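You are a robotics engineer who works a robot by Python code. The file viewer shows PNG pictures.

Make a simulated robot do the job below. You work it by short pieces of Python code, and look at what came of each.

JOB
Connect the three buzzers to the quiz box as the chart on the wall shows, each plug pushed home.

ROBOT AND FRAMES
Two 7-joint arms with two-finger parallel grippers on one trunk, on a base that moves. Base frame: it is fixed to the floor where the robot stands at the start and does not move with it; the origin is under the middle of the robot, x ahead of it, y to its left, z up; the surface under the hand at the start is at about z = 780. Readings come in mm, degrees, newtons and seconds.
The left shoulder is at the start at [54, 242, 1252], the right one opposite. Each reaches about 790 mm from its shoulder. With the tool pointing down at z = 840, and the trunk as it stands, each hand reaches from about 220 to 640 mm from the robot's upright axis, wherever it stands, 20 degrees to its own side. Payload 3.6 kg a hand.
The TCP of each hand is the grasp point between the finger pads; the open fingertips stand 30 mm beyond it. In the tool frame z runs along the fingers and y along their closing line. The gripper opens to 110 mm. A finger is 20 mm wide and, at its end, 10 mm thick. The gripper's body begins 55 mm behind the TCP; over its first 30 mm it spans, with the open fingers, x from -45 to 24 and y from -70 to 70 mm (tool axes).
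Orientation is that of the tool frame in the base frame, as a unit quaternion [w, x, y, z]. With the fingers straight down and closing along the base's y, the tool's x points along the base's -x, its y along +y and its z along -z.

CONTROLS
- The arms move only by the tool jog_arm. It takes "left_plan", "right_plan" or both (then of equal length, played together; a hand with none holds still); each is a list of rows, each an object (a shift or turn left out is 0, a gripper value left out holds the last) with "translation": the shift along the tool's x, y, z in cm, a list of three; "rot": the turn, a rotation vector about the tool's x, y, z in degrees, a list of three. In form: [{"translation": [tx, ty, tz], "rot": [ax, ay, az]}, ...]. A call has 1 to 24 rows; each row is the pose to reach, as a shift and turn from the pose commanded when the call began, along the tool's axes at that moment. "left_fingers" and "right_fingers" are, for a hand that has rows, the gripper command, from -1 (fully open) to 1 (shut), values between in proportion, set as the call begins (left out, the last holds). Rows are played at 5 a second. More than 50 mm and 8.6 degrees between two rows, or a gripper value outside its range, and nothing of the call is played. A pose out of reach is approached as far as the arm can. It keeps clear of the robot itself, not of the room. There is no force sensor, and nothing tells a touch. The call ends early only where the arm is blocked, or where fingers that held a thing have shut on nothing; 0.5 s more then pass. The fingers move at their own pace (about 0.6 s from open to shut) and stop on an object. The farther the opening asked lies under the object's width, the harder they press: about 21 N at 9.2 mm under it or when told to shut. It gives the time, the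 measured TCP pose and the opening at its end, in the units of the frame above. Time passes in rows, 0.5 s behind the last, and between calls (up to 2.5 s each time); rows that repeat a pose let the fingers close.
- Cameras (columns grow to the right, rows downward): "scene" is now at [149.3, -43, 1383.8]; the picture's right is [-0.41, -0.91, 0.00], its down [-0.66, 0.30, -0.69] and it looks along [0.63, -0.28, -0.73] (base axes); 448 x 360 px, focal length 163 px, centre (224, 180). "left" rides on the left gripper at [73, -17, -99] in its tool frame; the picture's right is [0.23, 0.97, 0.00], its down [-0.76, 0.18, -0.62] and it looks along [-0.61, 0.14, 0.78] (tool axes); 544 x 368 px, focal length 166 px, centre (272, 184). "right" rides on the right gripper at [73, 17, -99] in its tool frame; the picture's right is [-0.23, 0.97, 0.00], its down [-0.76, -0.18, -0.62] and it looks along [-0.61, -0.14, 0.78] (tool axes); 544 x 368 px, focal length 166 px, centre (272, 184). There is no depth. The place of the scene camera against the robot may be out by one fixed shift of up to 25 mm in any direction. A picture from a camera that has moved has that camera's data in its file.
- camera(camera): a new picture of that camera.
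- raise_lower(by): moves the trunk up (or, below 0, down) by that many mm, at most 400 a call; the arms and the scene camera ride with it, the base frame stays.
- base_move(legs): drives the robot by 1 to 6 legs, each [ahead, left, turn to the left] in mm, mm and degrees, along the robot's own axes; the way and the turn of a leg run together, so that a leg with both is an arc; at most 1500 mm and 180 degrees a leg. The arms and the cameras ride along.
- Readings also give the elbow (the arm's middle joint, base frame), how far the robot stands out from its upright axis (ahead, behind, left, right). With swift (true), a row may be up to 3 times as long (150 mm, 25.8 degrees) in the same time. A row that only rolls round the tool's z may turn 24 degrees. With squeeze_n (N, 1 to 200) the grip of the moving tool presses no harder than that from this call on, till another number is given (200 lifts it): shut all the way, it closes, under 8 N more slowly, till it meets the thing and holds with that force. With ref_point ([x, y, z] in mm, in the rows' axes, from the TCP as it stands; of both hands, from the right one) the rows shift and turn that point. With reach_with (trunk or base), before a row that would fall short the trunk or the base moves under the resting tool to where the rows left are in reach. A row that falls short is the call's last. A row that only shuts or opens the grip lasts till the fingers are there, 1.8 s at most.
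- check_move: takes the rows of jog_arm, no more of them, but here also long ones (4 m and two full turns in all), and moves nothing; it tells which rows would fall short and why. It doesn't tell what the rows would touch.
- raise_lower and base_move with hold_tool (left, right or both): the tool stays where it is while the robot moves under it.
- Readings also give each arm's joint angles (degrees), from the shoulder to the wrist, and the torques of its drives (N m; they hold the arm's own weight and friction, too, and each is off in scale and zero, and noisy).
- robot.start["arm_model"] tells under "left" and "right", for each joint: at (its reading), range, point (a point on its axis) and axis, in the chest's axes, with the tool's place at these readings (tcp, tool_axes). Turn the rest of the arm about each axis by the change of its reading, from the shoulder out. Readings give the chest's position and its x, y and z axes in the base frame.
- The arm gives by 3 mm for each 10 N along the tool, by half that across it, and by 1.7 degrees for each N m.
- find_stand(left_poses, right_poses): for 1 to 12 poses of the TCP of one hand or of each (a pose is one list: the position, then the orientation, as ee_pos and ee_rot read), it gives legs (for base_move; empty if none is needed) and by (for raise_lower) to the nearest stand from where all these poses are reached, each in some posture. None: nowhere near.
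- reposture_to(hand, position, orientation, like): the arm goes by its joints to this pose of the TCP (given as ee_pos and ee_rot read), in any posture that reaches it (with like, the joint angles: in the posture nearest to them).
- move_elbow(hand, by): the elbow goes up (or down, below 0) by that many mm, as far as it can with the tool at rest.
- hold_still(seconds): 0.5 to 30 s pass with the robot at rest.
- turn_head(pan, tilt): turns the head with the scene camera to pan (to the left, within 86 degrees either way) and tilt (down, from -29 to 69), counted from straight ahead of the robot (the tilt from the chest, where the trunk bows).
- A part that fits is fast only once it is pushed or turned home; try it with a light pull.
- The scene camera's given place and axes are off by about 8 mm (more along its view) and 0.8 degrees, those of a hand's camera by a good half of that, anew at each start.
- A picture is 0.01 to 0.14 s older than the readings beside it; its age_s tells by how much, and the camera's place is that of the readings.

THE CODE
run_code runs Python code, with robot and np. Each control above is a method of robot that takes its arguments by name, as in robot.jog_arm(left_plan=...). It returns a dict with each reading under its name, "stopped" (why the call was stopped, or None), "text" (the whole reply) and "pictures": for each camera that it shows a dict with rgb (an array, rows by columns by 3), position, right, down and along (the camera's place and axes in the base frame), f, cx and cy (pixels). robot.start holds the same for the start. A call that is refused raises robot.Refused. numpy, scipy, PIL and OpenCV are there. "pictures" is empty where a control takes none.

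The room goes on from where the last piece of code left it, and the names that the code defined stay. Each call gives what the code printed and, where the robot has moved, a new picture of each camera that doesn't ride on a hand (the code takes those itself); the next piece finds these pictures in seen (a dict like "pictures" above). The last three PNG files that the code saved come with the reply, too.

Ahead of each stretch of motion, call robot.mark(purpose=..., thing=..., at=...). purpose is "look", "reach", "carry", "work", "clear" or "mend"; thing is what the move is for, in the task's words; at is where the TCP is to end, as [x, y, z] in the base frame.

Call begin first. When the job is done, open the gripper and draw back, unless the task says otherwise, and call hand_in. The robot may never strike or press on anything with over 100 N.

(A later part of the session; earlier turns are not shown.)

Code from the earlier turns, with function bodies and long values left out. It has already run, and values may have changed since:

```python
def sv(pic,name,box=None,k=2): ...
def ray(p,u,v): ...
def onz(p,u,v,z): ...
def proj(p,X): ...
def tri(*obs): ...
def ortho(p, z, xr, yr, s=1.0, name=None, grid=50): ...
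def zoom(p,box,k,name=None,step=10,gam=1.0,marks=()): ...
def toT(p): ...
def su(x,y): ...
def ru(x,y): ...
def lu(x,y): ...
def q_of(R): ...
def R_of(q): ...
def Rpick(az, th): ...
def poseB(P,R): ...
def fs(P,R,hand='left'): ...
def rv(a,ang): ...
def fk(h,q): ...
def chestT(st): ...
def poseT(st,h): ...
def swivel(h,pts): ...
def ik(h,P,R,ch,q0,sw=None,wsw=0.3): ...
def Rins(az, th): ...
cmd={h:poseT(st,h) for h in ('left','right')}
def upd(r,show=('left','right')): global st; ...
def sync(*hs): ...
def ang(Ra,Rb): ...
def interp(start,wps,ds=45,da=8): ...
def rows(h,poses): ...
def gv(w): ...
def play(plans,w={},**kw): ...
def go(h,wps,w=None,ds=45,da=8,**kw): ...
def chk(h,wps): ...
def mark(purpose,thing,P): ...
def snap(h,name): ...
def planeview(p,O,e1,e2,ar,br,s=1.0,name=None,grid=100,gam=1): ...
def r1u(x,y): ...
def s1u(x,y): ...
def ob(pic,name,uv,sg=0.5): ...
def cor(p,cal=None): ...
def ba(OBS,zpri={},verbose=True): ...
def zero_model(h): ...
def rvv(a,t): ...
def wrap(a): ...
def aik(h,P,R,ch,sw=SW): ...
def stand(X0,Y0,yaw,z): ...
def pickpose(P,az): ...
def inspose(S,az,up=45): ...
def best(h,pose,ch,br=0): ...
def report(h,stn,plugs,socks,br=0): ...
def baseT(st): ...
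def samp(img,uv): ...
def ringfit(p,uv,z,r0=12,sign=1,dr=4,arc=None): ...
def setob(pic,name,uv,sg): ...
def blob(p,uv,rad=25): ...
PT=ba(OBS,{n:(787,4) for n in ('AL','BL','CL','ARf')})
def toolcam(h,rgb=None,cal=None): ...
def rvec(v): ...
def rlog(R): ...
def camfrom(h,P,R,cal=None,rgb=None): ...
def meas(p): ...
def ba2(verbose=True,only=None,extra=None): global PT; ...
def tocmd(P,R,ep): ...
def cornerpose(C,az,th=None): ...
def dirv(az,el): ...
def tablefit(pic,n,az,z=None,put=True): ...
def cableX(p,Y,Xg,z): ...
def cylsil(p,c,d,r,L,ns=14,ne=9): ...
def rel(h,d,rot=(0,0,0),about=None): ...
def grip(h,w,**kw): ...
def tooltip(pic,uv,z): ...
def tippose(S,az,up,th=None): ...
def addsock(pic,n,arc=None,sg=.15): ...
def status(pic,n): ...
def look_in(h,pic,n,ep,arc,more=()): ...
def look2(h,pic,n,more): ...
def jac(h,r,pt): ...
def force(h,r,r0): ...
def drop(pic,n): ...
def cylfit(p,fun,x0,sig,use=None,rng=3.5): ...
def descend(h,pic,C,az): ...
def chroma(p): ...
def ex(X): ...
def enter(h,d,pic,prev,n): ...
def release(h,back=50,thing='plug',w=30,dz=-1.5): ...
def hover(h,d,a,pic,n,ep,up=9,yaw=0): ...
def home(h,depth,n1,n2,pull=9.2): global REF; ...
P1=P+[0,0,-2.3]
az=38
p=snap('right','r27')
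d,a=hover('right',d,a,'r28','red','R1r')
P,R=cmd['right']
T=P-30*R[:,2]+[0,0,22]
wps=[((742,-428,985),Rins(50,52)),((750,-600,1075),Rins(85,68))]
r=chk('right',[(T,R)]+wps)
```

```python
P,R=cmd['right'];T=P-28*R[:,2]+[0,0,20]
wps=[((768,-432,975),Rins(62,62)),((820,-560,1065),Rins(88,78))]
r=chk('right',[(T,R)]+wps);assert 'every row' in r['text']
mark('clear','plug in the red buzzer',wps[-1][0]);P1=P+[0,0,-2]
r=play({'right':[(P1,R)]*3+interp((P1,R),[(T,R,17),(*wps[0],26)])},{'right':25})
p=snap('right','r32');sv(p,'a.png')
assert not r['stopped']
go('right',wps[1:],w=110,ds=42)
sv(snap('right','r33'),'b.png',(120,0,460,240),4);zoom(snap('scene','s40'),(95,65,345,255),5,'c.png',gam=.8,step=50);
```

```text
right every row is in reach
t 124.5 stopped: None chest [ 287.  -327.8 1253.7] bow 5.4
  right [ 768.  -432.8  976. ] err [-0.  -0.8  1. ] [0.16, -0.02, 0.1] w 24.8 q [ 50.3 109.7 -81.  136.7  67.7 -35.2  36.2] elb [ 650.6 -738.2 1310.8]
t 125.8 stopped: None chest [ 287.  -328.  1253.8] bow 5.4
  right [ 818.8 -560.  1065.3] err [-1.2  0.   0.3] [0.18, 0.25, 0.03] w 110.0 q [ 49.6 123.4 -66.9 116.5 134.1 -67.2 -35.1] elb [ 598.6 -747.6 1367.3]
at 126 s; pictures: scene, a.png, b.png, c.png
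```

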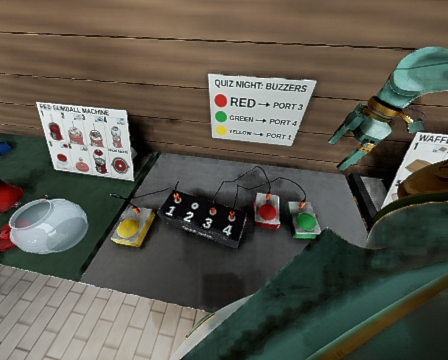

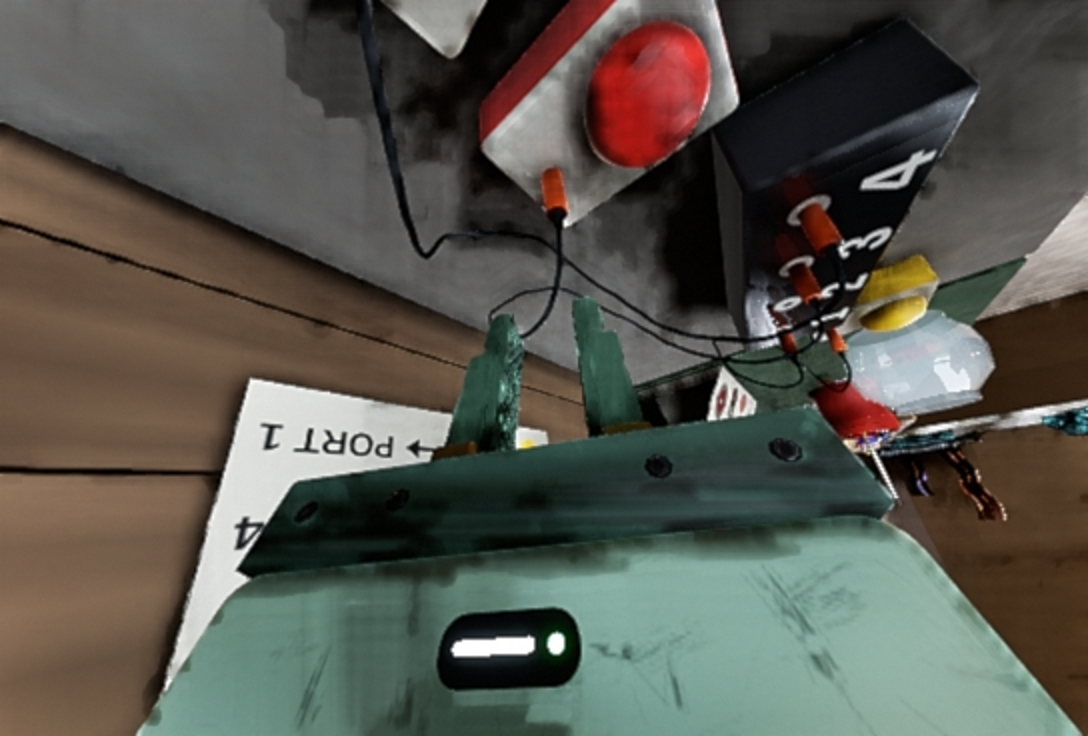

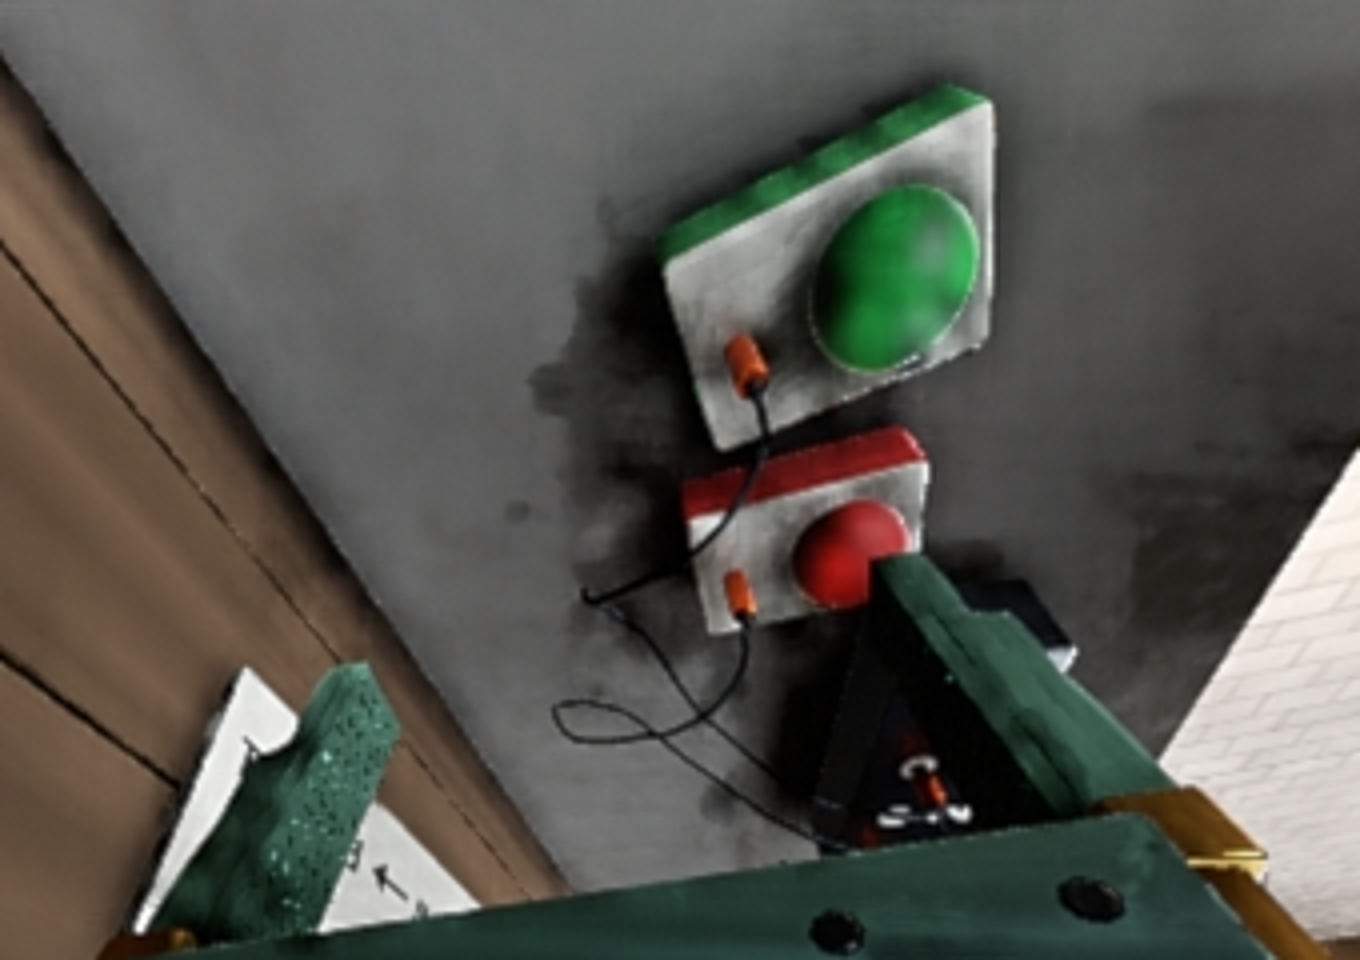

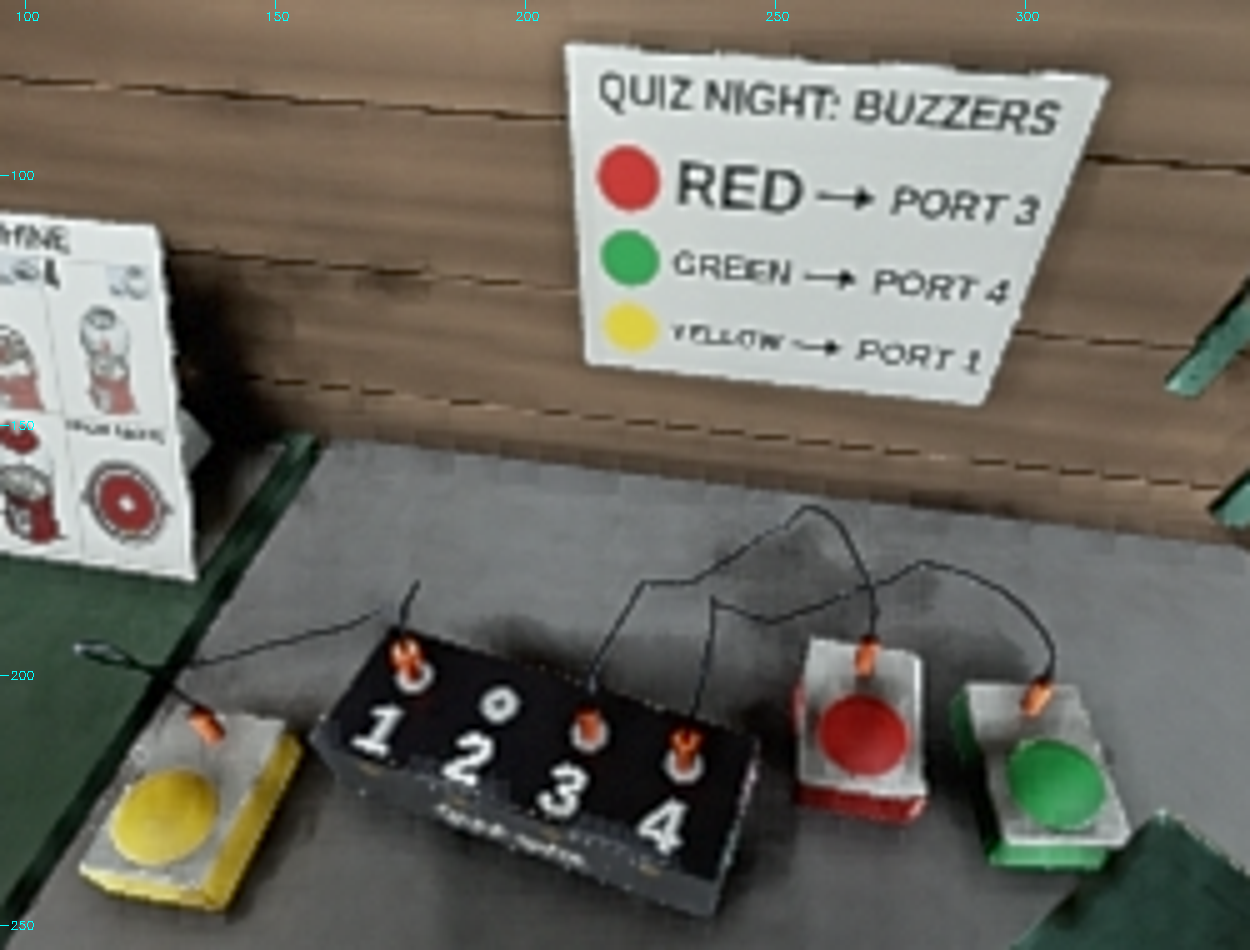

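Request:
hand_in()

```text
Handed in.
```

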